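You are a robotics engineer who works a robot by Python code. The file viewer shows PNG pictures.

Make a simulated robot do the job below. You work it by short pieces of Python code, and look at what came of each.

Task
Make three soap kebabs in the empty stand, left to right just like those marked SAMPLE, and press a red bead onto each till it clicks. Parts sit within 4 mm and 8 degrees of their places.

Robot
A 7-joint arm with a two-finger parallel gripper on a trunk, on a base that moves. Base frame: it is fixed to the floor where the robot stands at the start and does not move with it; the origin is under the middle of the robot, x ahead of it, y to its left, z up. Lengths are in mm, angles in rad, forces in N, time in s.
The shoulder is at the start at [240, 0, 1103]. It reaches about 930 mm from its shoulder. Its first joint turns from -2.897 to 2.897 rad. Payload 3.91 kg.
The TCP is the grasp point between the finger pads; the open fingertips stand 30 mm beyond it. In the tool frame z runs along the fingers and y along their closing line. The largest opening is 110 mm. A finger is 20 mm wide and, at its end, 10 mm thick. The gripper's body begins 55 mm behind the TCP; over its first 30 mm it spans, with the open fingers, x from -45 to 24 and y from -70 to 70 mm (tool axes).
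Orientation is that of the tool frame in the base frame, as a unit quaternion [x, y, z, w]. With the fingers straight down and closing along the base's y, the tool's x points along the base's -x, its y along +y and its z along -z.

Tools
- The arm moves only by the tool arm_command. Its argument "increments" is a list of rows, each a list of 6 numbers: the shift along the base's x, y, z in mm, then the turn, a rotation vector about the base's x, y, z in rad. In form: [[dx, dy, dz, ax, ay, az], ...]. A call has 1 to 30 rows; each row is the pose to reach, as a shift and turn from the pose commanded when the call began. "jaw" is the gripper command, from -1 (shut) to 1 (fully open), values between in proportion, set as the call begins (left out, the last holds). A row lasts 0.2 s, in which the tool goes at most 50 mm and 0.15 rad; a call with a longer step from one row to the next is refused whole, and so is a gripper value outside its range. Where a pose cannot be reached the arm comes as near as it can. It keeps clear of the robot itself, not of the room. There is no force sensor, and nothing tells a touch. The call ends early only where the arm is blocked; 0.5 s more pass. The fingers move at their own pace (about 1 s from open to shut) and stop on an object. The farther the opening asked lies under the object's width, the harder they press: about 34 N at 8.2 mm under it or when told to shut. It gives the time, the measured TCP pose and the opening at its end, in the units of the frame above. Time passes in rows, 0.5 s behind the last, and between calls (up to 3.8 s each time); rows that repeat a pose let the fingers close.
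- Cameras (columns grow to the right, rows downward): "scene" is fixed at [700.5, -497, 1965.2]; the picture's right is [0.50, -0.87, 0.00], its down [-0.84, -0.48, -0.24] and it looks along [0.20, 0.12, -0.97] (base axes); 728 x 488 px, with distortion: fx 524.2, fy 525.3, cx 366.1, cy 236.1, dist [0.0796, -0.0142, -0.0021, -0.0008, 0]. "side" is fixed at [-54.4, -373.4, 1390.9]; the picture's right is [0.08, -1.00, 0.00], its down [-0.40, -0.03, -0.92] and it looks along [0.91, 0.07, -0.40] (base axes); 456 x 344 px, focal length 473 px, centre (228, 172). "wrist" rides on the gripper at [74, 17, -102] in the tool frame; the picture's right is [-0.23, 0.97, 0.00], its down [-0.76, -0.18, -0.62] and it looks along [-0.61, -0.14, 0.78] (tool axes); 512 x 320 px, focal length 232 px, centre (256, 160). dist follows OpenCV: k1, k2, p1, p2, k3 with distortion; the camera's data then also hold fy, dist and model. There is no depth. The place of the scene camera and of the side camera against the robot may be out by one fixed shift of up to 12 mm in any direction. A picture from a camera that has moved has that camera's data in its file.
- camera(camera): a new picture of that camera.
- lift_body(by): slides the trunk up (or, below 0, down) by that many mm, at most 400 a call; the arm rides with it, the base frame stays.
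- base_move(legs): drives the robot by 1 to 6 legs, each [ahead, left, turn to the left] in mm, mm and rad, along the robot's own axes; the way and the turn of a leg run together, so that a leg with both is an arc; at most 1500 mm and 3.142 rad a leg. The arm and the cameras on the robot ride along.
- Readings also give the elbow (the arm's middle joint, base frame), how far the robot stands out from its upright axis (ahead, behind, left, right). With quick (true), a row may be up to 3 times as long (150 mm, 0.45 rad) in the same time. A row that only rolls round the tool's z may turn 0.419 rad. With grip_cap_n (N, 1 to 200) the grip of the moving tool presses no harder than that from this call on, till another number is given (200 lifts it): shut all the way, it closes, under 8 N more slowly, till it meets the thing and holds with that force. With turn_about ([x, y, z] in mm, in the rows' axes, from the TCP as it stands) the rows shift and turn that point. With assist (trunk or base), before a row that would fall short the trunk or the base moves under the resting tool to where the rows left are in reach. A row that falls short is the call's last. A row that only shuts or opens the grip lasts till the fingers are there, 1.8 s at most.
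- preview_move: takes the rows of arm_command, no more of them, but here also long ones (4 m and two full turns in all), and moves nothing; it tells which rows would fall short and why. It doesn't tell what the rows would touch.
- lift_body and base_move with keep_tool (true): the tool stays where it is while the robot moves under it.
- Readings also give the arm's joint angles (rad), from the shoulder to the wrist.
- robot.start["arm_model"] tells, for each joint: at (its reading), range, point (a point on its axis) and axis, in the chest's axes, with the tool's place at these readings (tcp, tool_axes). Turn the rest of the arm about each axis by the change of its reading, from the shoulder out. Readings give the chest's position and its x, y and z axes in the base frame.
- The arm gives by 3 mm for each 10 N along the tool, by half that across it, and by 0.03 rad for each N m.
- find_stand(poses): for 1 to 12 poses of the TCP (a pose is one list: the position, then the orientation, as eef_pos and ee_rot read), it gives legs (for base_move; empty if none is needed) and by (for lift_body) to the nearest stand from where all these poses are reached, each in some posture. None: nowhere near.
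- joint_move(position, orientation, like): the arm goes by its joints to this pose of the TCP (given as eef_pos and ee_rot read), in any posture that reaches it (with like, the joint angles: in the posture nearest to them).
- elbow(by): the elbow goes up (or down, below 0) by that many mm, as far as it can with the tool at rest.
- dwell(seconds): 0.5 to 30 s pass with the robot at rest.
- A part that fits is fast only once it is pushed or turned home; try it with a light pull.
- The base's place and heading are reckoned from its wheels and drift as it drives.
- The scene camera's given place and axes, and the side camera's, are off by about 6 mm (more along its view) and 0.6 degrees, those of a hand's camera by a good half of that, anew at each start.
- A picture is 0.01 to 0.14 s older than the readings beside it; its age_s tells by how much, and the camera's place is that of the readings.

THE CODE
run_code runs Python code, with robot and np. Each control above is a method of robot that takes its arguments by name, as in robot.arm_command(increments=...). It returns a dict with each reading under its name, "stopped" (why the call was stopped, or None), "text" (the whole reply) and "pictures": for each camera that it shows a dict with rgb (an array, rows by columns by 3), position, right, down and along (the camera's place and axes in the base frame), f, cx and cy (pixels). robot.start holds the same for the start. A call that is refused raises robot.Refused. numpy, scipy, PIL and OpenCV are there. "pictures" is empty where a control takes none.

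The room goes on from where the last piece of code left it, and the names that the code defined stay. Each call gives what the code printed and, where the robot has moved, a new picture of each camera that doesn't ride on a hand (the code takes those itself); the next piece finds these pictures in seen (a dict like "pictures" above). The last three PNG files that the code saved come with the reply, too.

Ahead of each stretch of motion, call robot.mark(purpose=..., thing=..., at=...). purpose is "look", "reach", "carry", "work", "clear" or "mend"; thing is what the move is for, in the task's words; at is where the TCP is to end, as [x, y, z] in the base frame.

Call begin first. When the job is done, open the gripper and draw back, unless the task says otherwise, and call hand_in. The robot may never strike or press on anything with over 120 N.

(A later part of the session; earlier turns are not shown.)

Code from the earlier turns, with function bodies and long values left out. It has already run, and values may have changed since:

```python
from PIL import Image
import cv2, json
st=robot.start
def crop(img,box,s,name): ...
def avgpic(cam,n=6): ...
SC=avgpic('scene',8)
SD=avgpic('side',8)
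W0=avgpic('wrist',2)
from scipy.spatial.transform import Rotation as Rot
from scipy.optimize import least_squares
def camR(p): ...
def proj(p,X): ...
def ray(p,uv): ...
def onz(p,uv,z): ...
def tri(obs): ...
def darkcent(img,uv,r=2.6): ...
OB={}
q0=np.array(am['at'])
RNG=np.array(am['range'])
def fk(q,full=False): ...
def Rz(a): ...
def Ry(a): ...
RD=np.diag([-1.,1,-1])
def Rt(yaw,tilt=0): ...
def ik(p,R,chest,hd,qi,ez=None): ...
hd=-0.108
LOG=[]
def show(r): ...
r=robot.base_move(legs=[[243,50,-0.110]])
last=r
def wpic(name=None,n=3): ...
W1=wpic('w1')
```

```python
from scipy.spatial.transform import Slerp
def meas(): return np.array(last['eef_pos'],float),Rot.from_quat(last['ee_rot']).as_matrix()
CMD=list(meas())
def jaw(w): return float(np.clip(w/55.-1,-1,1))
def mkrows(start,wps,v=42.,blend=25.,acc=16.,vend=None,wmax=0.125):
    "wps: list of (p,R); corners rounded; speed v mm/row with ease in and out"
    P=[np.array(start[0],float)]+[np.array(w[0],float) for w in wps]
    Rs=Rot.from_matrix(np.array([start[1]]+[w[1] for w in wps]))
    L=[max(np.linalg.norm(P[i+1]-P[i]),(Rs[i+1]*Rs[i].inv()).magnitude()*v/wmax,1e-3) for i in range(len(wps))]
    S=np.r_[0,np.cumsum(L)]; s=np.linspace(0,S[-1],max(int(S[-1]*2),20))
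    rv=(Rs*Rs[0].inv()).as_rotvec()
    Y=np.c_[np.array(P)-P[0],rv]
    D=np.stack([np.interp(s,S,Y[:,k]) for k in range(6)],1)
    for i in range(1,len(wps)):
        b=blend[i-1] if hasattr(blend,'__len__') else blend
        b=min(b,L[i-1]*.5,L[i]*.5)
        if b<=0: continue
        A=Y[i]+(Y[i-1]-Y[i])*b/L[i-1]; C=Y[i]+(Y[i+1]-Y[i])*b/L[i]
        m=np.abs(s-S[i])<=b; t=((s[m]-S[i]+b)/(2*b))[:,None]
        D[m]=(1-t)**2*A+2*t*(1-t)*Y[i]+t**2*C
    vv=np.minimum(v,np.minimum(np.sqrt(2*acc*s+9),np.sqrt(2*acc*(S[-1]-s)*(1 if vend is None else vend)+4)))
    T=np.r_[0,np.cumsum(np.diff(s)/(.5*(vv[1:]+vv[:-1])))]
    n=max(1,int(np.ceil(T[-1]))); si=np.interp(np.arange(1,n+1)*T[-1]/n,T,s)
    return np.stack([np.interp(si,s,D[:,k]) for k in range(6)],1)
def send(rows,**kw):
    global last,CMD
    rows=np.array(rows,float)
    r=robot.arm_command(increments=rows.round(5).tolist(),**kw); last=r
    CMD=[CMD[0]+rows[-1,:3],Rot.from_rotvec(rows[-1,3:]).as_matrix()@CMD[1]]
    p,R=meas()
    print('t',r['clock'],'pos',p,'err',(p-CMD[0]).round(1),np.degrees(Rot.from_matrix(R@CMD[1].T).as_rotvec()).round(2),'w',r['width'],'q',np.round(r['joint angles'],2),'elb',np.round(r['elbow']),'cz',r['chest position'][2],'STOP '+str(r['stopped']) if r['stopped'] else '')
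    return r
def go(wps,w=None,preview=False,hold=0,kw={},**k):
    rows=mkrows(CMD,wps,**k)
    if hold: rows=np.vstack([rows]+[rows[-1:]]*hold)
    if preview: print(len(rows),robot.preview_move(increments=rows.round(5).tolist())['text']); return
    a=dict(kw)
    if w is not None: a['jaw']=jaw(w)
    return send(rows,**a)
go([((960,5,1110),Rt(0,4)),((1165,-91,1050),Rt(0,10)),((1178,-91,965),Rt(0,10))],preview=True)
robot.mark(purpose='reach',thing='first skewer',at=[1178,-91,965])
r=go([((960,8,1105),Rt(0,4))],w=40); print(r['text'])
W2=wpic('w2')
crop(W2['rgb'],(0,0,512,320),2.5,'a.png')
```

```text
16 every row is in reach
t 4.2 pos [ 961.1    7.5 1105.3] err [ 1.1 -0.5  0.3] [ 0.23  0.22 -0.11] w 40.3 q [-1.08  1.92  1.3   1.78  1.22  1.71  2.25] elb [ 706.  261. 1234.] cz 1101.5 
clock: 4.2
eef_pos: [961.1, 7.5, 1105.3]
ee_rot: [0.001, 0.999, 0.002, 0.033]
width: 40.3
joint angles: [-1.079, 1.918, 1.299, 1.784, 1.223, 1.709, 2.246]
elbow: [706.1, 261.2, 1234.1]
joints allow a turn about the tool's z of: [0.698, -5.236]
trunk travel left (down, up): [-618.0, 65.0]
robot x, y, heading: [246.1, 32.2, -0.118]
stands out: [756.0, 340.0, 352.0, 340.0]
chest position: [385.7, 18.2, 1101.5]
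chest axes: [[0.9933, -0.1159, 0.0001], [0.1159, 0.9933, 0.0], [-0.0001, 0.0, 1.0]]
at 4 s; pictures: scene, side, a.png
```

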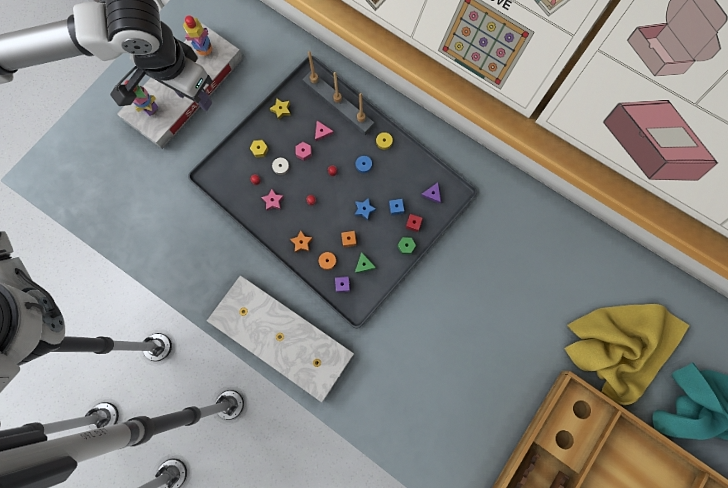

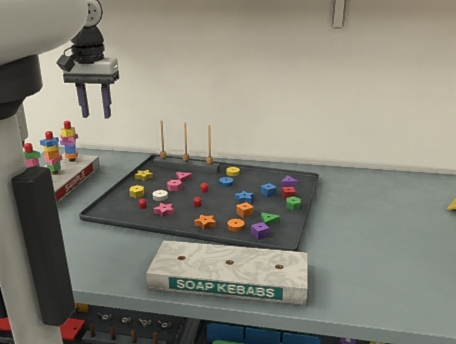

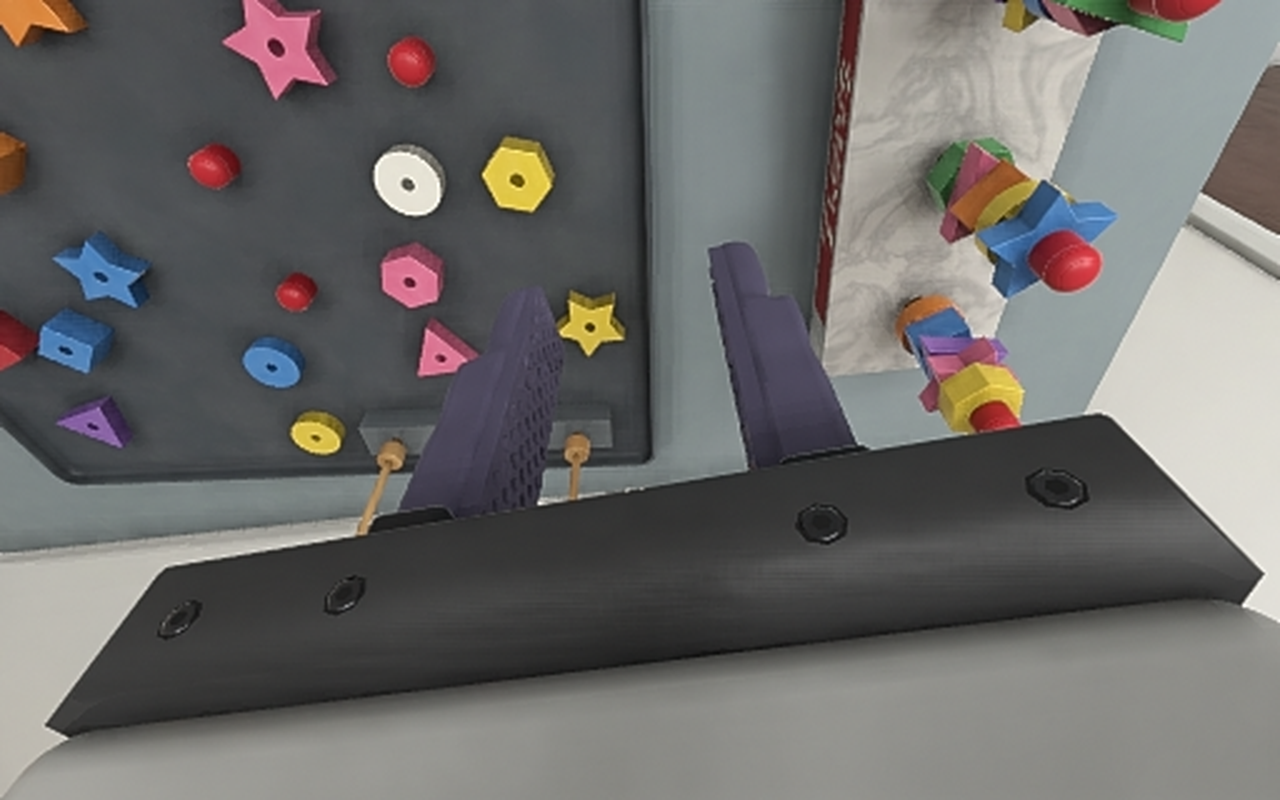

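```python
W0['tcp']=np.array(st['eef_pos']);W0['Rt']=Rot.from_quat(st['ee_rot']).as_matrix();W0['width']=110.;W0['name']='w0'
for p in (W0,W1,W2):
    print(p['position'],p['tcp'],(p['Rt'].T@(p['position']-p['tcp'])).round(2),(camR(p)@p['Rt']).round(4).tolist())
def grid(img,box,s,name,pts=None,step=10,lines=None):
    im=Image.fromarray(np.clip(np.asarray(img),0,255).astype(np.uint8)).crop(box)
    im=np.array(im.resize((int(im.width*s),int(im.height*s)),Image.BICUBIC))
    im=np.ascontiguousarray(im)
    if step:
        for x in range((box[0]//step+1)*step,box[2],step):
            X=int((x-box[0])*s);cv2.line(im,(X,0),(X,8),(255,255,0),1);cv2.putText(im,str(x),(X-12,20),0,0.4,(255,255,0),1)
        for y in range((box[1]//step+1)*step,box[3],step):
            Y=int((y-box[1])*s);cv2.line(im,(0,Y),(8,Y),(255,255,0),1);cv2.putText(im,str(y),(10,Y+4),0,0.4,(255,255,0),1)
    f=lambda u:(int(round(((u[0]-box[0])*s-.5)*16)),int(round(((u[1]-box[1])*s-.5)*16)))
    if pts is not None:
        for u in pts: cv2.circle(im,f(u),32,(0,255,0),-1,cv2.LINE_AA,4)
    if lines is not None:
        for L in lines:
            for a,b in zip(L[:-1],L[1:]): cv2.line(im,f(a),f(b),(0,255,255),1,cv2.LINE_AA,4)
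    if name: Image.fromarray(im).save(name)
    return im
def fingl(w):
    return [np.array([[10,s*w/2,-30],[10,s*w/2,30],[-10,s*w/2,30],[-10,s*w/2,-30]]) for s in (-1,1)]
def t2b(p,X): return np.array(X,float)@p['Rt'].T+p['tcp']
g=lambda im:255*(im/255)**0.6
a=grid(g(W1['rgb']),(120,110,200,190),7,None,lines=[proj(W1,t2b(W1,L)) for L in fingl(110)])
b=grid(g(W1['rgb']),(325,70,405,150),7,None,lines=[proj(W1,t2b(W1,L)) for L in fingl(110)])
c=grid(g(W2['rgb']),(170,100,250,180),7,None,lines=[proj(W2,t2b(W2,L)) for L in fingl(40.3)])
d=grid(g(W2['rgb']),(260,85,340,165),7,None,lines=[proj(W2,t2b(W2,L)) for L in fingl(40.3)])
Image.fromarray(np.vstack([np.hstack([a,b]),np.hstack([c,d])])).save('a.png')
grid(W2['rgb'],(340,0,500,180),6,'b.png')
```

```text
[ 441.4  149.7 1225.6] [ 515.5  131.5 1123. ] [  73.89   18.41 -102.71] [[-0.2257, 0.9742, 0.0021], [-0.7632, -0.1755, -0.6219], [-0.6055, -0.1419, 0.7831]]
[ 702.   132.7 1225.9] [ 773.2  107.6 1122.7] [  73.41   16.49 -103.39] [[-0.2257, 0.9742, -0.0013], [-0.7627, -0.1775, -0.622], [-0.6061, -0.1394, 0.783]]
[ 880.7   24.4 1202.1] [ 961.1    7.5 1105.3] [  73.87   17.14 -101.83] [[-0.2263, 0.9741, -0.0004], [-0.7618, -0.1772, -0.6231], [-0.607, -0.1407, 0.7821]]
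at 4 s; pictures: a.png, b.png
```

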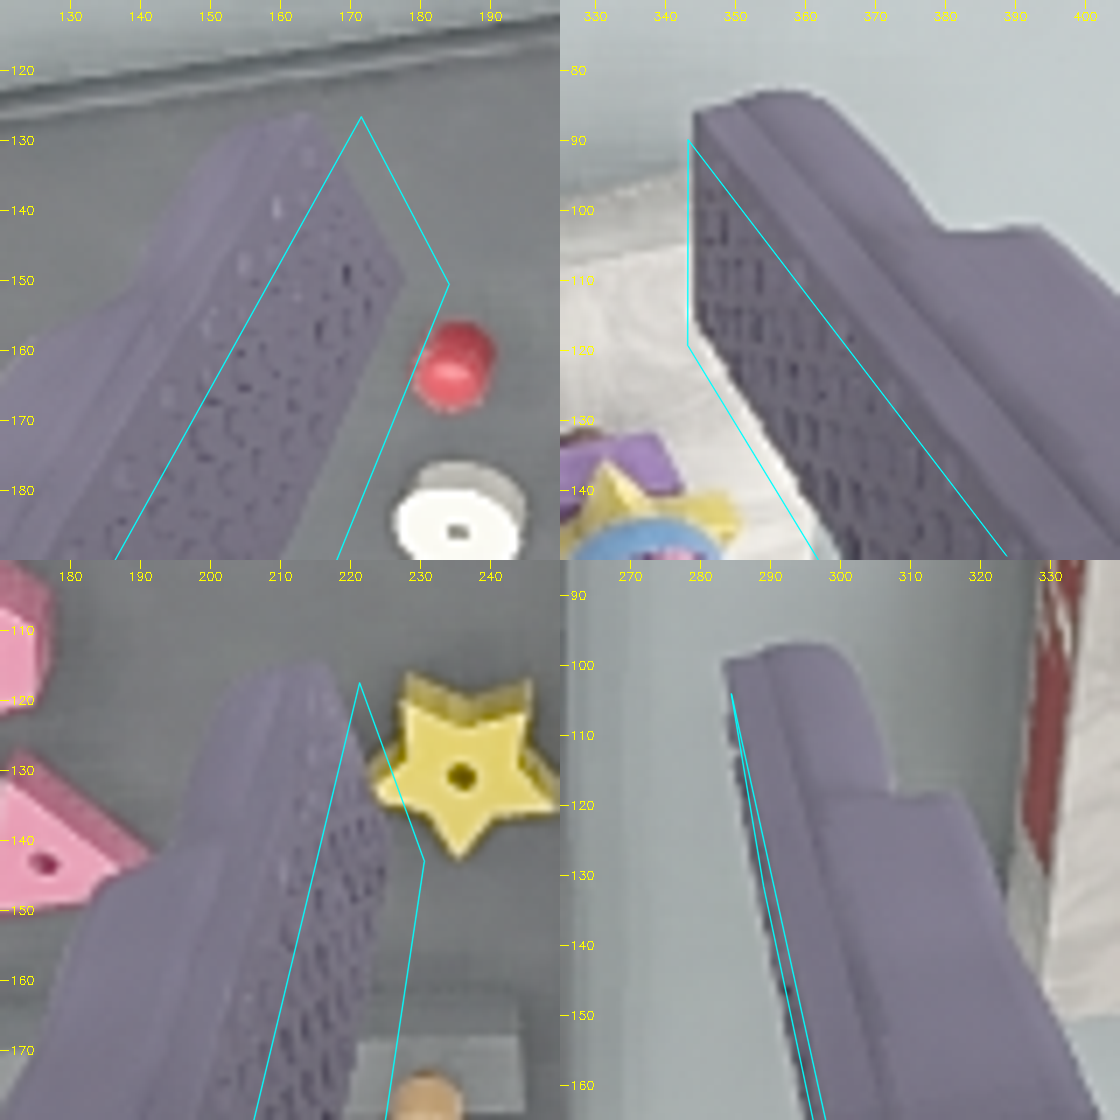

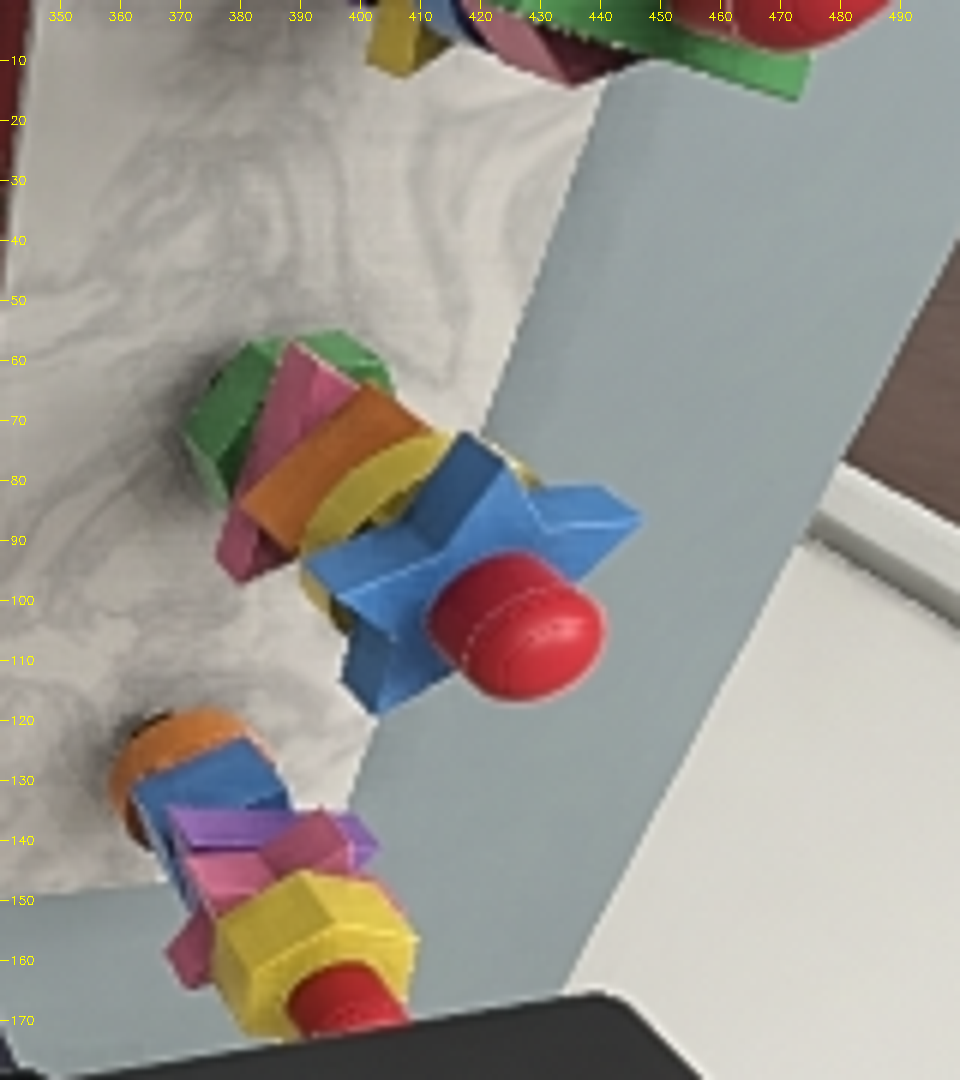

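```python
# nominal mount; hand pose is taken from the picture's own camera data
RCT=np.array([[-0.2259,0.9742,0],[-0.7619,-0.1767,-0.6231],[-0.6070,-0.1408,0.7821]]);U_,_,V_=np.linalg.svd(RCT);RCT=U_@V_
PCT=np.array([74.0,17.3,-102.4])
def hand(p):
    R=camR(p).T@RCT; return p['position']-R@PCT,R
for p in (W0,W1,W2): print(hand(p)[0].round(1),p['tcp'])
def holecent(img,uv,r):
    "centroid of the darker spot inside a flat face"
    g=img.sum(2); uv=np.array(uv,float); n=int(r)+4
    for it in range(6):
        yy,xx=np.mgrid[int(uv[1])-n:int(uv[1])+n+1,int(uv[0])-n:int(uv[0])+n+1]
        d=np.hypot(xx+.5-uv[0],yy+.5-uv[1]); v=g[np.clip(yy,0,g.shape[0]-1),np.clip(xx,0,g.shape[1]-1)]
        bg=np.median(v[(d>r-.7)&(d<r+.7)]); lo=v[d<=r].min()
        w=np.clip((bg-v)/(0.6*(bg-lo)+1e-6)-0.15,0,1)*(d<=r)
        uv=np.array([(w*(xx+.5)).sum(),(w*(yy+.5)).sum()])/w.sum()
    return uv
man1={'vcube':(61,414),'odisc':(152,412),'ostar':(231,397),'gtri':(119,465),'ocube':(194,476),'ghex':(143,541),'wdisc':(464,464),'yhex':(534,460),'phex':(468,511)}
man2={'pstar':(276,48),'wdisc':(408,184),'yhex':(517,180),'phex':(410,282),'ystar':(590,327),'ptri':(441,358),'bdisc':(271,367),'ydisc':(315,438),'bstar':(101,277),'bcube':(66,350),'vtri':(93,427)}
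OBS=[] # (picture, point name, uv, sigma)
for P_,man in ((W1,man1),(W2,man2)):
    for k,uv in man.items():
        uv=np.array(uv)/2.5; u=holecent(P_['rgb'],uv,4.5 if P_ is W2 else 3.5); print(k,(u-uv).round(2),end=' ')
        OBS.append((P_,k,u,0.25))
SC['name']='scene';SD['name']='side'
for k,(a,b) in OB.items():
    OBS.append((SC,k,a,0.15 if k[0]+k[-1] not in ('t0','t1','t2','c0','c1','c2') else .4));OBS.append((SD,k,b,0.3))
FING=[(W1,-1,10,(165.5,127.5)),(W1,-1,-10,(177.8,149.5)),(W1,1,10,(344,86)),(W1,1,-10,(344,115.5)),(W2,1,10,(283.5,99.3))]
CAL={'w':np.zeros(6),'scene':np.zeros(6),'side':np.zeros(6),'gap':3.0}
def cam(p,C=None):
    "calibrated copy of a picture's camera"
    C=C or CAL; q={k:p[k] for k in p if k in('f','fy','cx','cy','dist','rgb','name','width')}
    if p['name'] in('scene','side'):
        d=C[p['name']]; M=camR(p)@Rot.from_rotvec(d[3:]).as_matrix().T; q['position']=p['position']+d[:3]
    else:
        t,R=hand(p); d=C['w']; M=RCT@Rot.from_rotvec(d[3:]).as_matrix().T@R.T; q['position']=t+R@(PCT+d[:3]); q['tcp']=t;q['Rt']=R
    q['right'],q['down'],q['along']=M; return q
PTS={}
def BA(verbose=True):
    global CAL
    names=sorted({o[1] for o in OBS})
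    for n in names:
        if n not in PTS: PTS[n]=tri([(cam(o[0]),o[2]) for o in OBS if o[1]==n])[0]
    pics={id(o[0]):o[0] for o in OBS}
    grp={i:[o for o in OBS if id(o[0])==i] for i in pics}
    def unp(x): return {'w':x[:6],'scene':x[6:12],'side':x[12:18],'gap':x[18]},x[19:].reshape(-1,3)
    def f(x,det=False):
        C,X=unp(x); r=[];D={}
        for i,os_ in grp.items():
            e=proj(cam(pics[i],C),X[[names.index(o[1]) for o in os_]])-np.array([o[2] for o in os_])
            D[pics[i]['name']]={o[1]:ee.round(2).tolist() for o,ee in zip(os_,e)}
            r.append((e/np.array([o[3] for o in os_])[:,None]).ravel())
        for p,s,xx,uv in FING:
            c=cam(p,C); e=proj(c,t2b(c,[xx,s*(p['width']+C['gap'])/2,30]))[0]-uv; r.append(e/0.8); D.setdefault('fing',{})[(p['name'],s,xx)]=e.round(2).tolist()
        r+= [C['w']/([3.5]*3+[.006]*3),C['scene']/([12]*3+[.012]*3),C['side']/([12]*3+[.012]*3),[(C['gap']-3)/2]]
        return D if det else np.concatenate(r)
    x0=np.r_[CAL['w'],CAL['scene'],CAL['side'],CAL['gap'],np.array([PTS[n] for n in names]).ravel()]
    s=least_squares(f,x0,x_scale=np.r_[([1]*3+[.002]*3)*3,1,np.ones(3*len(names))],loss='soft_l1')
    CAL,X=unp(s.x)
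    for n,xx in zip(names,X): PTS[n]=xx
    sd=np.sqrt(np.diag(np.linalg.inv(s.jac.T@s.jac)))
    print('cost',s.cost,len(s.fun))
    for i,k in enumerate(('w','scene','side')): print(k,CAL[k][:3].round(2),np.degrees(CAL[k][3:]).round(2),'sd',sd[6*i:6*i+3].round(2),np.degrees(sd[6*i+3:6*i+6]).round(2))
    print('gap',CAL['gap'])
    if verbose:
        for k,v in f(s.x,True).items(): print(k,v)
        print({n:PTS[n].round(1).tolist() for n in names})
BA()
```

```text
[ 515.4  132.5 1123.2] [ 515.5  131.5 1123. ]
[ 773.6  106.9 1123.6] [ 773.2  107.6 1122.7]
[ 961.3    7.4 1104.7] [ 961.1    7.5 1105.3]
vcube [-0.22  0.17] odisc [0.63 1.06] ostar [-1.21  0.75] gtri [-0.06  0.27] ocube [-0.44  1.98] ghex [0.07 0.01] wdisc [-0.11  0.4 ] yhex [0.11 0.11] phex [0.58 3.97] pstar [ 0.1  -0.13] wdisc [-0.01  0.27] yhex [0.18 0.26] phex [-0.11  0.25] ystar [0.03 0.2 ] ptri [-0.02  0.19] bdisc [0.31 0.38] ydisc [0.37 0.08] bstar [0.03 0.08] bcube [-0.11  0.28] vtri [-0.36  1.34] cost 19.845453312277343 177
w [-3.38  1.47  0.02] [-0.05  0.13  0.41] sd [1.01 0.74 1.62] [0.25 0.23 0.12]
scene [ 4.58 -2.77 -1.67] [ 0.16 -0.08 -0.2 ] sd [6.57 6.56 4.46] [0.32 0.35 0.16]
side [-3.56 -5.28 -0.06] [-0.13 -0.13  0.26] sd [3.94 3.64 4.85] [0.27 0.2  0.16]
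gap 3.258175294436922
w1 {'vcube': [-0.06, 0.04], 'odisc': [0.08, -0.01], 'ostar': [0.06, -0.01], 'gtri': [-0.01, 0.04], 'ocube': [0.09, 0.09], 'ghex': [-0.01, 0.04], 'wdisc': [0.01, -0.0], 'yhex': [0.08, 0.01], 'phex': [-0.57, -1.3]}
w2 {'pstar': [0.04, -0.08], 'wdisc': [-0.02, 0.02], 'yhex': [-0.07, -0.03], 'phex': [0.01, 0.17], 'ystar': [0.09, 0.01], 'ptri': [0.02, 0.01], 'bdisc': [-0.04, 0.02], 'ydisc': [0.0, 0.15], 'bstar': [-0.04, 0.01], 'bcube': [0.05, 0.07], 'vtri': [-0.04, -1.06]}
scene {'ystar': [0.04, 0.06], 'ptri': [-0.01, 0.01], 'yhex': [0.04, -0.01], 'phex': [-0.04, -0.08], 'wdisc': [-0.01, -0.01], 'ydisc': [-0.03, 0.01], 'bdisc': [0.01, -0.01], 'pstar': [0.01, -0.02], 'bstar': [0.01, -0.03], 'bcube': [-0.03, 0.04], 'vtri': [0.05, -0.05], 'rcube': [-0.04, -0.03], 'ghex': [0.02, 0.01], 'ocube': [0.02, 0.08], 'ostar': [-0.04, 0.01], 'odisc': [-0.03, 0.03], 'gtri': [0.01, 0.01], 'vcube': [0.01, -0.02], 'h0': [0.01, 0.0], 'h1': [-0.01, -0.01], 'h2': [0.01, 0.01], 't0': [0.07, 0.03], 't1': [0.14, 0.07], 't2': [0.26, 0.13], 'c0': [-0.24, -0.11], 'c1': [-0.07, -0.04], 'c2': [-0.08, -0.05]}
side {'ystar': [-0.11, -0.18], 'ptri': [0.05, -0.03], 'yhex': [-0.21, -0.03], 'phex': [0.03, 0.11], 'wdisc': [0.01, 0.05], 'ydisc': [0.07, 0.21], 'bdisc': [-0.1, 0.09], 'pstar': [0.19, -0.11], 'bstar': [-0.06, 0.14], 'bcube': [0.09, -0.05], 'vtri': [-0.04, -0.3], 'rcube': [0.33, 0.03], 'ghex': [-0.12, 0.06], 'ocube': [-0.16, -0.06], 'ostar': [0.29, -0.06], 'odisc': [0.18, -0.12], 'gtri': [-0.07, 0.05], 'vcube': [-0.1, 0.15], 'h0': [-0.03, -0.01], 'h1': [0.06, 0.01], 'h2': [-0.05, -0.01], 't0': [-0.06, -0.02], 't1': [-0.12, -0.03], 't2': [-0.23, -0.05], 'c0': [0.19, 0.05], 'c1': [0.05, 0.01], 'c2': [0.07, 0.02]}
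fing {('w1', -1, 10): [-0.55, -1.73], ('w1', -1, -10): [0.52, 0.48], ('w1', 1, 10): [-0.32, -0.03], ('w1', 1, -10): [-0.17, 0.66], ('w2', 1, 10): [0.73, -0.09]}
{'bcube': [1023.0, -391.6, 887.8], 'bdisc': [1075.0, -280.7, 877.8], 'bstar': [985.8, -332.9, 880.0], 'c0': [1185.2, -90.0, 907.9], 'c1': [1172.6, -158.1, 907.3], 'c2': [1157.4, -227.0, 907.8], 'ghex': [959.1, -451.4, 884.1], 'gtri': [879.7, -393.1, 880.2], 'h0': [672.6, -232.2, 898.6], 'h1': [666.2, -322.4, 899.0], 'h2': [659.8, -412.1, 898.8], 'ocube': [910.4, -338.3, 888.3], 'odisc': [848.1, -321.7, 878.5], 'ostar': [855.0, -253.5, 880.2], 'phex': [1033.8, -150.2, 884.3], 'pstar': [903.9, -151.0, 880.1], 'ptri': [1095.2, -160.8, 880.2], 'rcube': [1010.0, -441.2, 888.1], 't0': [1186.6, -90.0, 1002.2], 't1': [1172.7, -158.5, 1002.2], 't2': [1158.3, -226.8, 1002.4], 'vcube': [819.7, -375.3, 888.2], 'vtri': [1090.3, -445.4, 880.4], 'wdisc': [979.7, -124.0, 878.0], 'ydisc': [1145.3, -292.8, 878.0], 'yhex': [990.3, -62.4, 883.8], 'ystar': [1096.5, -53.1, 879.5]}
at 4 s; pictures: none, as the robot has not moved
```

```python
OBS=[o for o in OBS if (o[0]['name'],o[1]) not in (('w1','phex'),('w2','vtri'))]
FING=FING[1:]
robot.mark(purpose='reach',thing='first skewer',at=[1186,-90,962])
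r=go([((1168,-90,1052),Rt(0,10)),((1182,-90,985),Rt(0,10))],w=30)
W3=wpic('w3'); print(hand(W3)[0].round(2))
c=cam(W3)
grid(W3['rgb'],(0,0,512,320),2.5,'a.png',pts=proj(c,[PTS[k] for k in PTS if (PTS[k]-c['position'])@c['along']>20]),step=20)
```

```text
t 6.6 pos [1185.2  -87.8  984.6] err [ 3.2  2.2 -0.4] [ 0.13  0.02 -0.22] w 30.2 q [-0.43  1.73  1.61  0.92  1.52  1.5   2.54] elb [ 831.   86. 1157.] cz 1101.5 
[1183.69  -88.76  985.46]
at 7 s; pictures: scene, side, a.png
```

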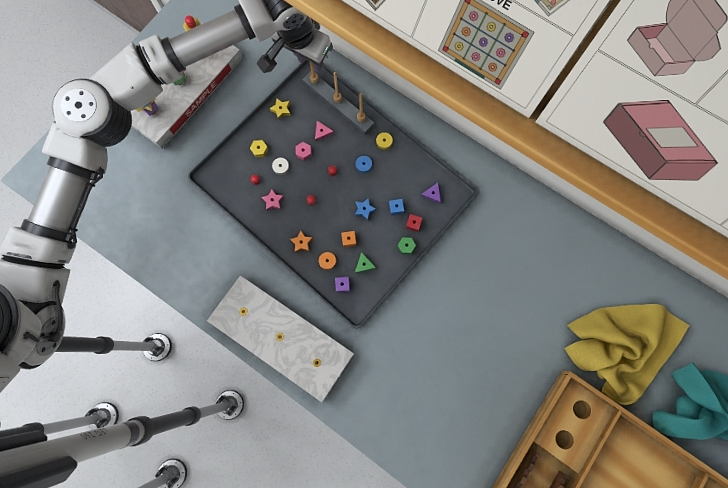

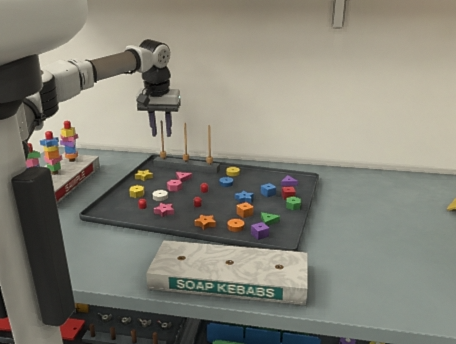

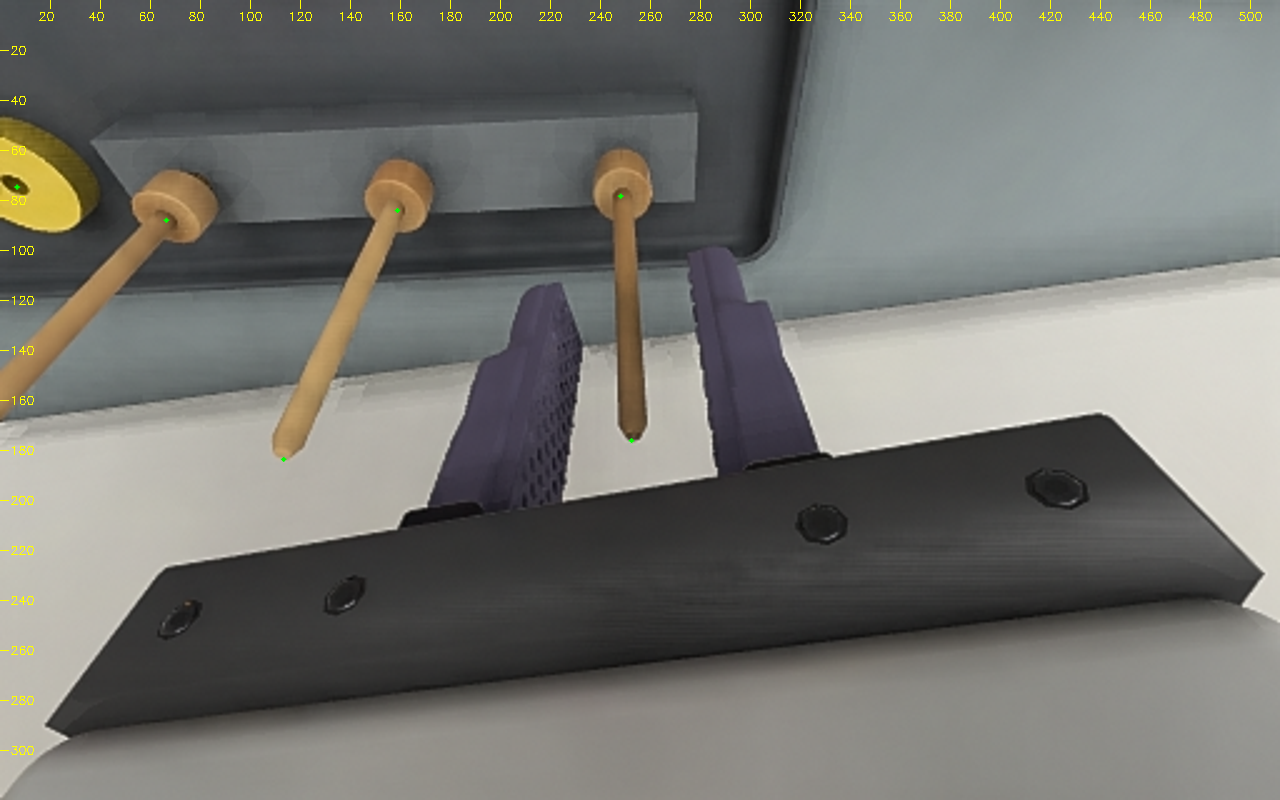

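```python
def circ(X,r,n=48,ax=(0,0,1)):
    a=np.linspace(0,2*np.pi,n+1); ax=np.array(ax,float);ax/=np.linalg.norm(ax); e1=np.cross(ax,[0,1,0]);e1/=np.linalg.norm(e1);e2=np.cross(ax,e1)
    return np.array(X)+r*(np.cos(a)[:,None]*e1+np.sin(a)[:,None]*e2)
c=cam(W3)
L=[proj(c,circ(PTS[k],8)) for k in('c0','c1','c2')]+[proj(c,t2b(c,l)) for l in fingl(30.2+CAL['gap'])]
a=grid(g(W3['rgb']),(200,50,310,190),8,'a.png',lines=L)
b=grid(g(W3['rgb']),(45,55,185,195),7,'b.png',lines=L)
```

```text
at 7 s; pictures: a.png, b.png
```

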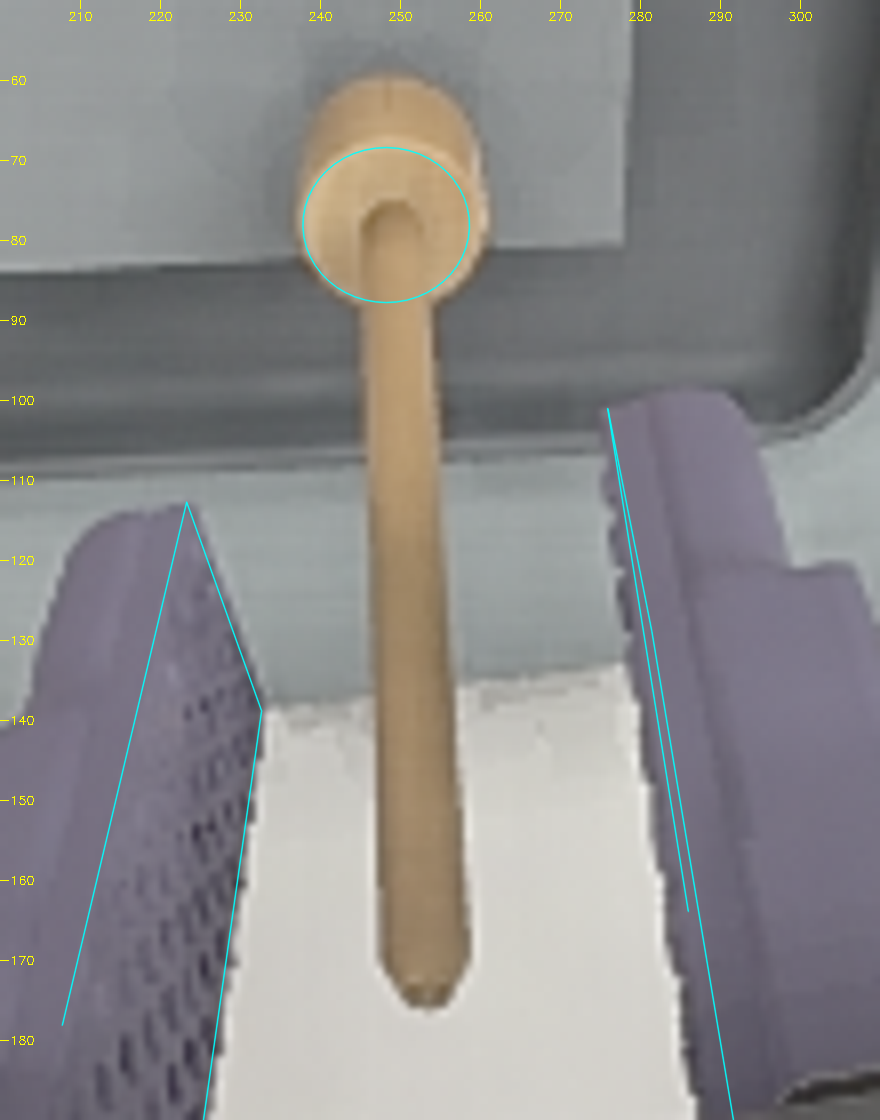

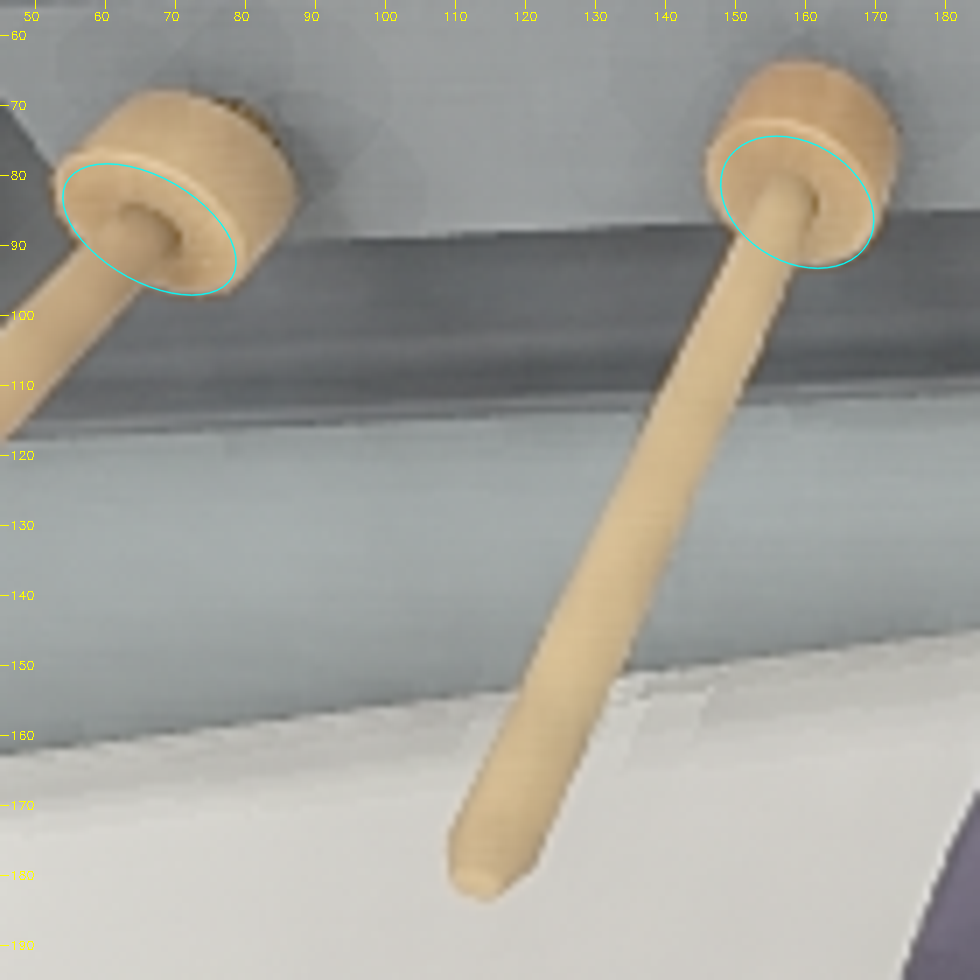

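```python
for k,uv in {'c0':(249.0,78.3),'c1':(157.7,82.8),'c2':(65.7,87.6),'t0':(253.3,174.3),'t1':(113.6,181.3)}.items(): OBS.append((W3,k,np.array(uv),0.4))
OBS.append((W3,'ydisc',np.array([6.2,74.3]),0.7))
FING+=[(W3,-1,10,(224.2,113.2)),(W3,-1,-10,(233.2,139)),(W3,1,10,(275.3,101))]
TH={'disc':12,'star':14,'tri':14,'hex':18,'cube':22}
def BA(verbose=True,only=None):
    global CAL,FLOOR
    names=sorted({o[1] for o in OBS})
    for n in names:
        if n not in PTS: PTS[n]=tri([(cam(o[0]),o[2]) for o in OBS if o[1]==n])[0]
    pics={id(o[0]):o[0] for o in OBS}
    grp={i:[o for o in OBS if id(o[0])==i] for i in pics}
    pre={i:([names.index(o[1]) for o in g_],np.array([o[2] for o in g_]),np.array([o[3] for o in g_])[:,None]) for i,g_ in grp.items()}
    si=[i for i,n in enumerate(names) if n[1:] in TH]; th=np.array([TH[names[i][1:]] for i in si]); hi=[names.index(n) for n in('h0','h1','h2')]
    def unp(x): return {'w':x[:6],'scene':x[6:12],'side':x[12:18],'gap':x[18]},x[19:].reshape(-1,3)
    def f(x,det=False):
        C,X=unp(x); r=[];D={};cs={}
        for i,(ix,uv,sg) in pre.items():
            cs[i]=cam(pics[i],C); e=proj(cs[i],X[ix])-uv
            if det: D[pics[i]['name']]={o[1]:ee.round(2).tolist() for o,ee in zip(grp[i],e)}
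            r.append((e/sg).ravel())
        for p,s,xx,uv in FING:
            c=cs.get(id(p)) or cam(p,C); e=proj(c,t2b(c,[xx,s*(p['width']+C['gap'])/2,30]))[0]-uv; r.append(e/0.7); D.setdefault('fing',{})[(p['name'],s,xx)]=e.round(2).tolist()
        z=X[si,2]-th; r.append((z-z.mean())/0.2); z2=X[hi,2]; r.append((z2-z2.mean())/0.15); D['floor']=z.mean()
        r+= [C['w']/([3.5]*3+[.006]*3),C['scene']/([12]*3+[.012]*3),C['side']/([12]*3+[.012]*3),[(C['gap']-3)/2]]
        return D if det else np.concatenate(r)
    x0=np.r_[CAL['w'],CAL['scene'],CAL['side'],CAL['gap'],np.array([PTS[n] for n in names]).ravel()]
    s=least_squares(f,x0,x_scale=np.r_[([1]*3+[.002]*3)*3,1,np.ones(3*len(names))],loss='soft_l1')
    CAL,X=unp(s.x)
    for n,xx in zip(names,X): PTS[n]=xx
    sd=np.sqrt(np.diag(np.linalg.inv(s.jac.T@s.jac))); D=f(s.x,True); FLOOR=D['floor']
    print('cost',round(s.cost,1),len(s.fun),'floor',FLOOR.round(2),'gap',CAL['gap'].round(2))
    for i,k in enumerate(('w','scene','side')): print(k,CAL[k][:3].round(2),np.degrees(CAL[k][3:]).round(2),'sd',sd[6*i:6*i+3].round(2),np.degrees(sd[6*i+3:6*i+6]).round(2))
    if verbose:
        for k,v in D.items():
            if only is None or k in only: print(k,v)
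        print({n:PTS[n].round(1).tolist() for n in names})
BA(only=('w3','fing','w2'))
```

```text
cost 11.9 210 floor 864.76 gap 2.43
w [-3.98  1.2   1.02] [-0.08  0.15  0.36] sd [0.61 0.32 1.15] [0.09 0.11 0.07]
scene [ 4.27 -6.57 -5.91] [ 0.36 -0.17 -0.13] sd [5.33 5.2  3.35] [0.23 0.28 0.11]
side [-1.72 -6.94 -2.66] [-0.1  -0.16  0.34] sd [2.92 3.03 3.39] [0.11 0.14 0.12]
w2 {'pstar': [0.05, -0.08], 'wdisc': [-0.01, -0.02], 'yhex': [-0.11, -0.05], 'phex': [-0.02, 0.0], 'ystar': [0.0, 0.03], 'ptri': [0.07, -0.1], 'bdisc': [-0.11, -0.04], 'ydisc': [-0.09, 0.04], 'bstar': [-0.05, -0.06], 'bcube': [-0.04, 0.0]}
w3 {'c0': [-0.03, -0.03], 'c1': [0.06, 0.05], 'c2': [0.04, -0.07], 't0': [-0.03, 0.06], 't1': [0.01, 0.09], 'ydisc': [0.62, -0.11]}
fing {('w1', -1, -10): [0.47, 0.56], ('w1', 1, 10): [-0.28, -0.13], ('w1', 1, -10): [-0.15, 0.79], ('w2', 1, 10): [0.32, -0.12], ('w3', -1, 10): [-0.48, -0.66], ('w3', -1, -10): [-0.08, -0.13], ('w3', 1, 10): [0.2, 0.03]}
{'bcube': [1023.7, -391.4, 886.7], 'bdisc': [1075.6, -280.6, 876.7], 'bstar': [986.5, -332.9, 878.8], 'c0': [1186.2, -89.7, 906.4], 'c1': [1171.9, -158.4, 906.7], 'c2': [1157.6, -227.2, 907.1], 'ghex': [959.8, -451.2, 882.7], 'gtri': [880.6, -393.2, 878.8], 'h0': [673.7, -232.8, 897.1], 'h1': [667.4, -322.8, 897.1], 'h2': [661.2, -412.4, 897.1], 'ocube': [911.2, -338.4, 886.8], 'odisc': [849.1, -321.9, 876.8], 'ostar': [855.8, -253.8, 878.8], 'phex': [1034.4, -150.3, 882.8], 'pstar': [904.6, -151.2, 878.8], 'ptri': [1095.9, -160.7, 878.8], 'rcube': [1010.7, -441.0, 886.8], 't0': [1187.2, -89.8, 1000.3], 't1': [1172.8, -158.5, 1000.3], 't2': [1158.6, -226.9, 1001.0], 'vcube': [820.7, -375.4, 886.8], 'vtri': [1090.8, -445.1, 878.7], 'wdisc': [980.3, -124.1, 876.7], 'ydisc': [1145.7, -292.7, 876.8], 'yhex': [990.9, -62.5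, 882.7], 'ystar': [1096.9, -53.1, 878.7]}
at 7 s; pictures: none, as the robot has not moved
```

```python
def pose():
    p=robot.camera(camera='wrist')['pictures']['wrist']; return hand(p)
def sync():
    global CMD
    t,R=pose(); CMD=[t,R]; return t,R
def rep(tp=None,tR=None):
    t,R=pose(); tp=CMD[0] if tp is None else tp; tR=CMD[1] if tR is None else tR
    print('  hand',t.round(2),'err',(t-tp).round(2),np.degrees(Rot.from_matrix(R@tR.T).as_rotvec()).round(2)); return t,R
def grip(w,cap=None,n=1):
    kw={} if cap is None else {'grip_cap_n':cap}
    return send(np.zeros((n,6)),jaw=jaw(w),**kw)
sync()
go([((1186.7,-89.8,962),Rt(0,10))]); t,R=rep()
if abs(t[1]+89.8)<1.2:
    grip(0); rep()
W4=wpic('w4'); c=cam(W4)
grid(g(W4['rgb']),(180,40,340,210),6,'a.png',lines=[proj(c,circ(PTS['c0'],9))]+[proj(c,t2b(c,l)) for l in fingl(last['width']+CAL['gap'])])
```

```text
t 7.8 pos [1187.   -91.5  961.8] err [ 0.3 -1.7 -0.2] [0.1  0.13 0.12] w 30.2 q [-0.43  1.7   1.62  0.92  1.54  1.47  2.53] elb [ 834.   82. 1145.] cz 1101.5 
  hand [1187.46  -90.92  961.76] err [ 0.76 -1.12 -0.24] [0.11 0.2  0.  ]
t 8.8 pos [1187.1  -91.4  961.7] err [ 0.4 -1.6 -0.3] [0.09 0.24 0.24] w 5.2 q [-0.43  1.7   1.62  0.92  1.54  1.47  2.53] elb [ 834.   82. 1145.] cz 1101.5 
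  hand [1186.41  -90.37  962.  ] err [-0.29 -0.57 -0.  ] [0.2  0.1  0.33]
at 9 s; pictures: scene, side, a.png
```

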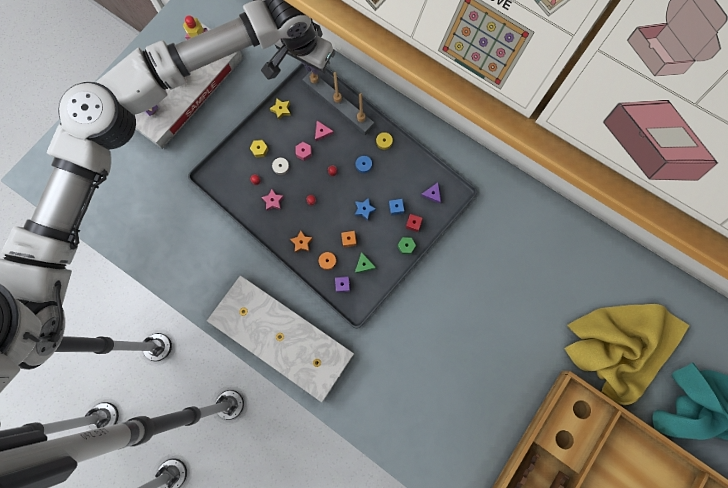

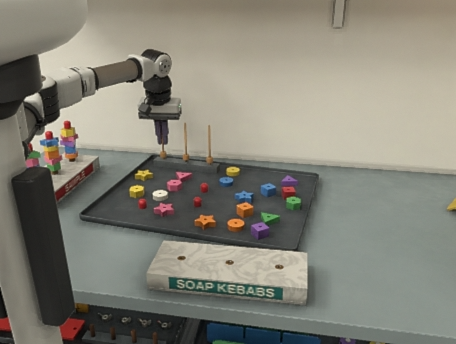

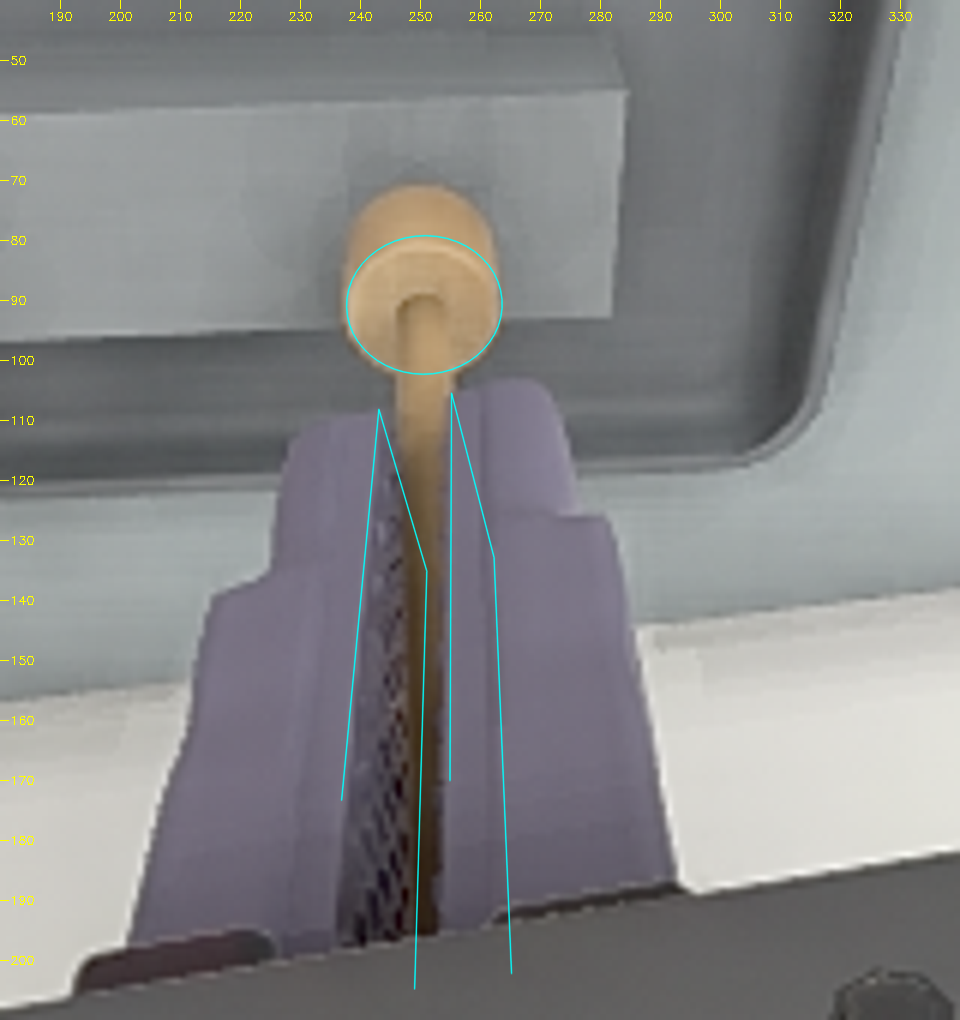

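```python
for i in range(5):
    r=robot.camera(camera='wrist'); p=r['pictures']['wrist']; print(hand(p)[0].round(2),p['position'],p['along'],p['age_s'],[k for k in r if k not in('pictures','text')])
print(hand(W4)[0])
print(last['text'])
for P_ in (W0,W1,W2,W3,W4): print((hand(P_)[0]-P_['tcp']).round(2),np.degrees(Rot.from_matrix(hand(P_)[1]@P_['Rt'].T).as_rotvec()).round(2))
```

```text
[1186.41  -90.37  962.  ] [1095.8  -73.9 1050.2] [ 0.7333 -0.1342 -0.6665] 0.12 ['stopped', 'taken']
[1186.41  -90.37  962.  ] [1095.8  -73.9 1050.2] [ 0.7333 -0.1342 -0.6665] 0.12 ['stopped', 'taken']
[1186.41  -90.37  962.  ] [1095.8  -73.9 1050.2] [ 0.7333 -0.1342 -0.6665] 0.12 ['stopped', 'taken']
[1186.41  -90.37  962.  ] [1095.8  -73.9 1050.2] [ 0.7333 -0.1342 -0.6665] 0.12 ['stopped', 'taken']
[1186.41  -90.37  962.  ] [1095.8  -73.9 1050.2] [ 0.7333 -0.1342 -0.6665] 0.12 ['stopped', 'taken']
[1186.40834504  -90.36539246  961.99530251]
clock: 8.8
eef_pos: [1187.1, -91.4, 961.7]
ee_rot: [-0.002, 0.996, 0.001, 0.085]
width: 5.2
joint angles: [-0.429, 1.7, 1.623, 0.918, 1.538, 1.468, 2.529]
elbow: [834.4, 82.4, 1144.9]
joints allow a turn about the tool's z of: [0.349, -5.585]
trunk travel left (down, up): [-618.0, 65.0]
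robot x, y, heading: [246.1, 32.2, -0.118]
stands out: [984.0, 340.0, 340.0, 340.0]
chest position: [385.8, 18.1, 1101.5]
chest axes: [[0.9933, -0.1159, 0.0], [0.1159, 0.9933, 0.0], [0.0, 0.0, 1.0]]
[-0.09  0.95  0.2 ] [-0.1   0.11  0.01]
[ 0.4  -0.68  0.88] [0.1  0.05 0.01]
[ 0.16 -0.15 -0.57] [ 0.02 -0.   -0.02]
[-1.51 -0.96  0.86] [-0.06  0.13  0.05]
[-0.69  1.03  0.3 ] [ 0.11 -0.15  0.09]
at 9 s; pictures: none, as the robot has not moved
```

```python
def hand(p):
    R=camR(p).T@RCT; t=p['position']-R@PCT
    if 'Rt' in p and p.get('name') not in ('scene','side'):
        dR=Rot.from_matrix(p['Rt']@R.T).as_rotvec(); return (t+p['tcp'])/2,Rot.from_rotvec(dR/2).as_matrix()@R
    return t,R
def pose():
    p=robot.camera(camera='wrist')['pictures']['wrist']; p['tcp'],p['Rt']=meas(); return hand(p)
wp=[((1186.7,-89.8,1018),Rt(0,10)),((800,-200,1022),Rt(0,10)),((673.7,-232.8,1008),Rt(0,10))]
go(wp,preview=True,blend=[18,60])
robot.mark(purpose='carry',thing='first skewer to the left socket of the empty stand',at=[673.7,-232.8,965])
go(wp,blend=[18,60],acc=12); rep()
W5=wpic('w5'); c=cam(W5); S5=avgpic('side',4); S5['name']='side'
grid(W5['rgb'],(0,0,512,320),2.5,'a.png',pts=proj(c,[PTS[k] for k in PTS if (PTS[k]-c['position'])@c['along']>20]),step=20)
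grid(S5['rgb'],(140,150,240,280),8,'b.png')
```

```text
17 every row is in reach
t 12.9 pos [ 670.5 -233.9 1007.5] err [-3.2 -1.1 -0.5] [0.09 0.24 0.24] w 5.2 q [-0.43  1.91  1.3   2.47  1.29  1.57  0.95] elb [ 813.   77. 1233.] cz 1102.1 
  hand [ 671.57 -234.38 1007.28] err [-2.13 -1.58 -0.72] [0.07 0.23 0.3 ]
at 13 s; pictures: scene, side, a.png, b.png
```

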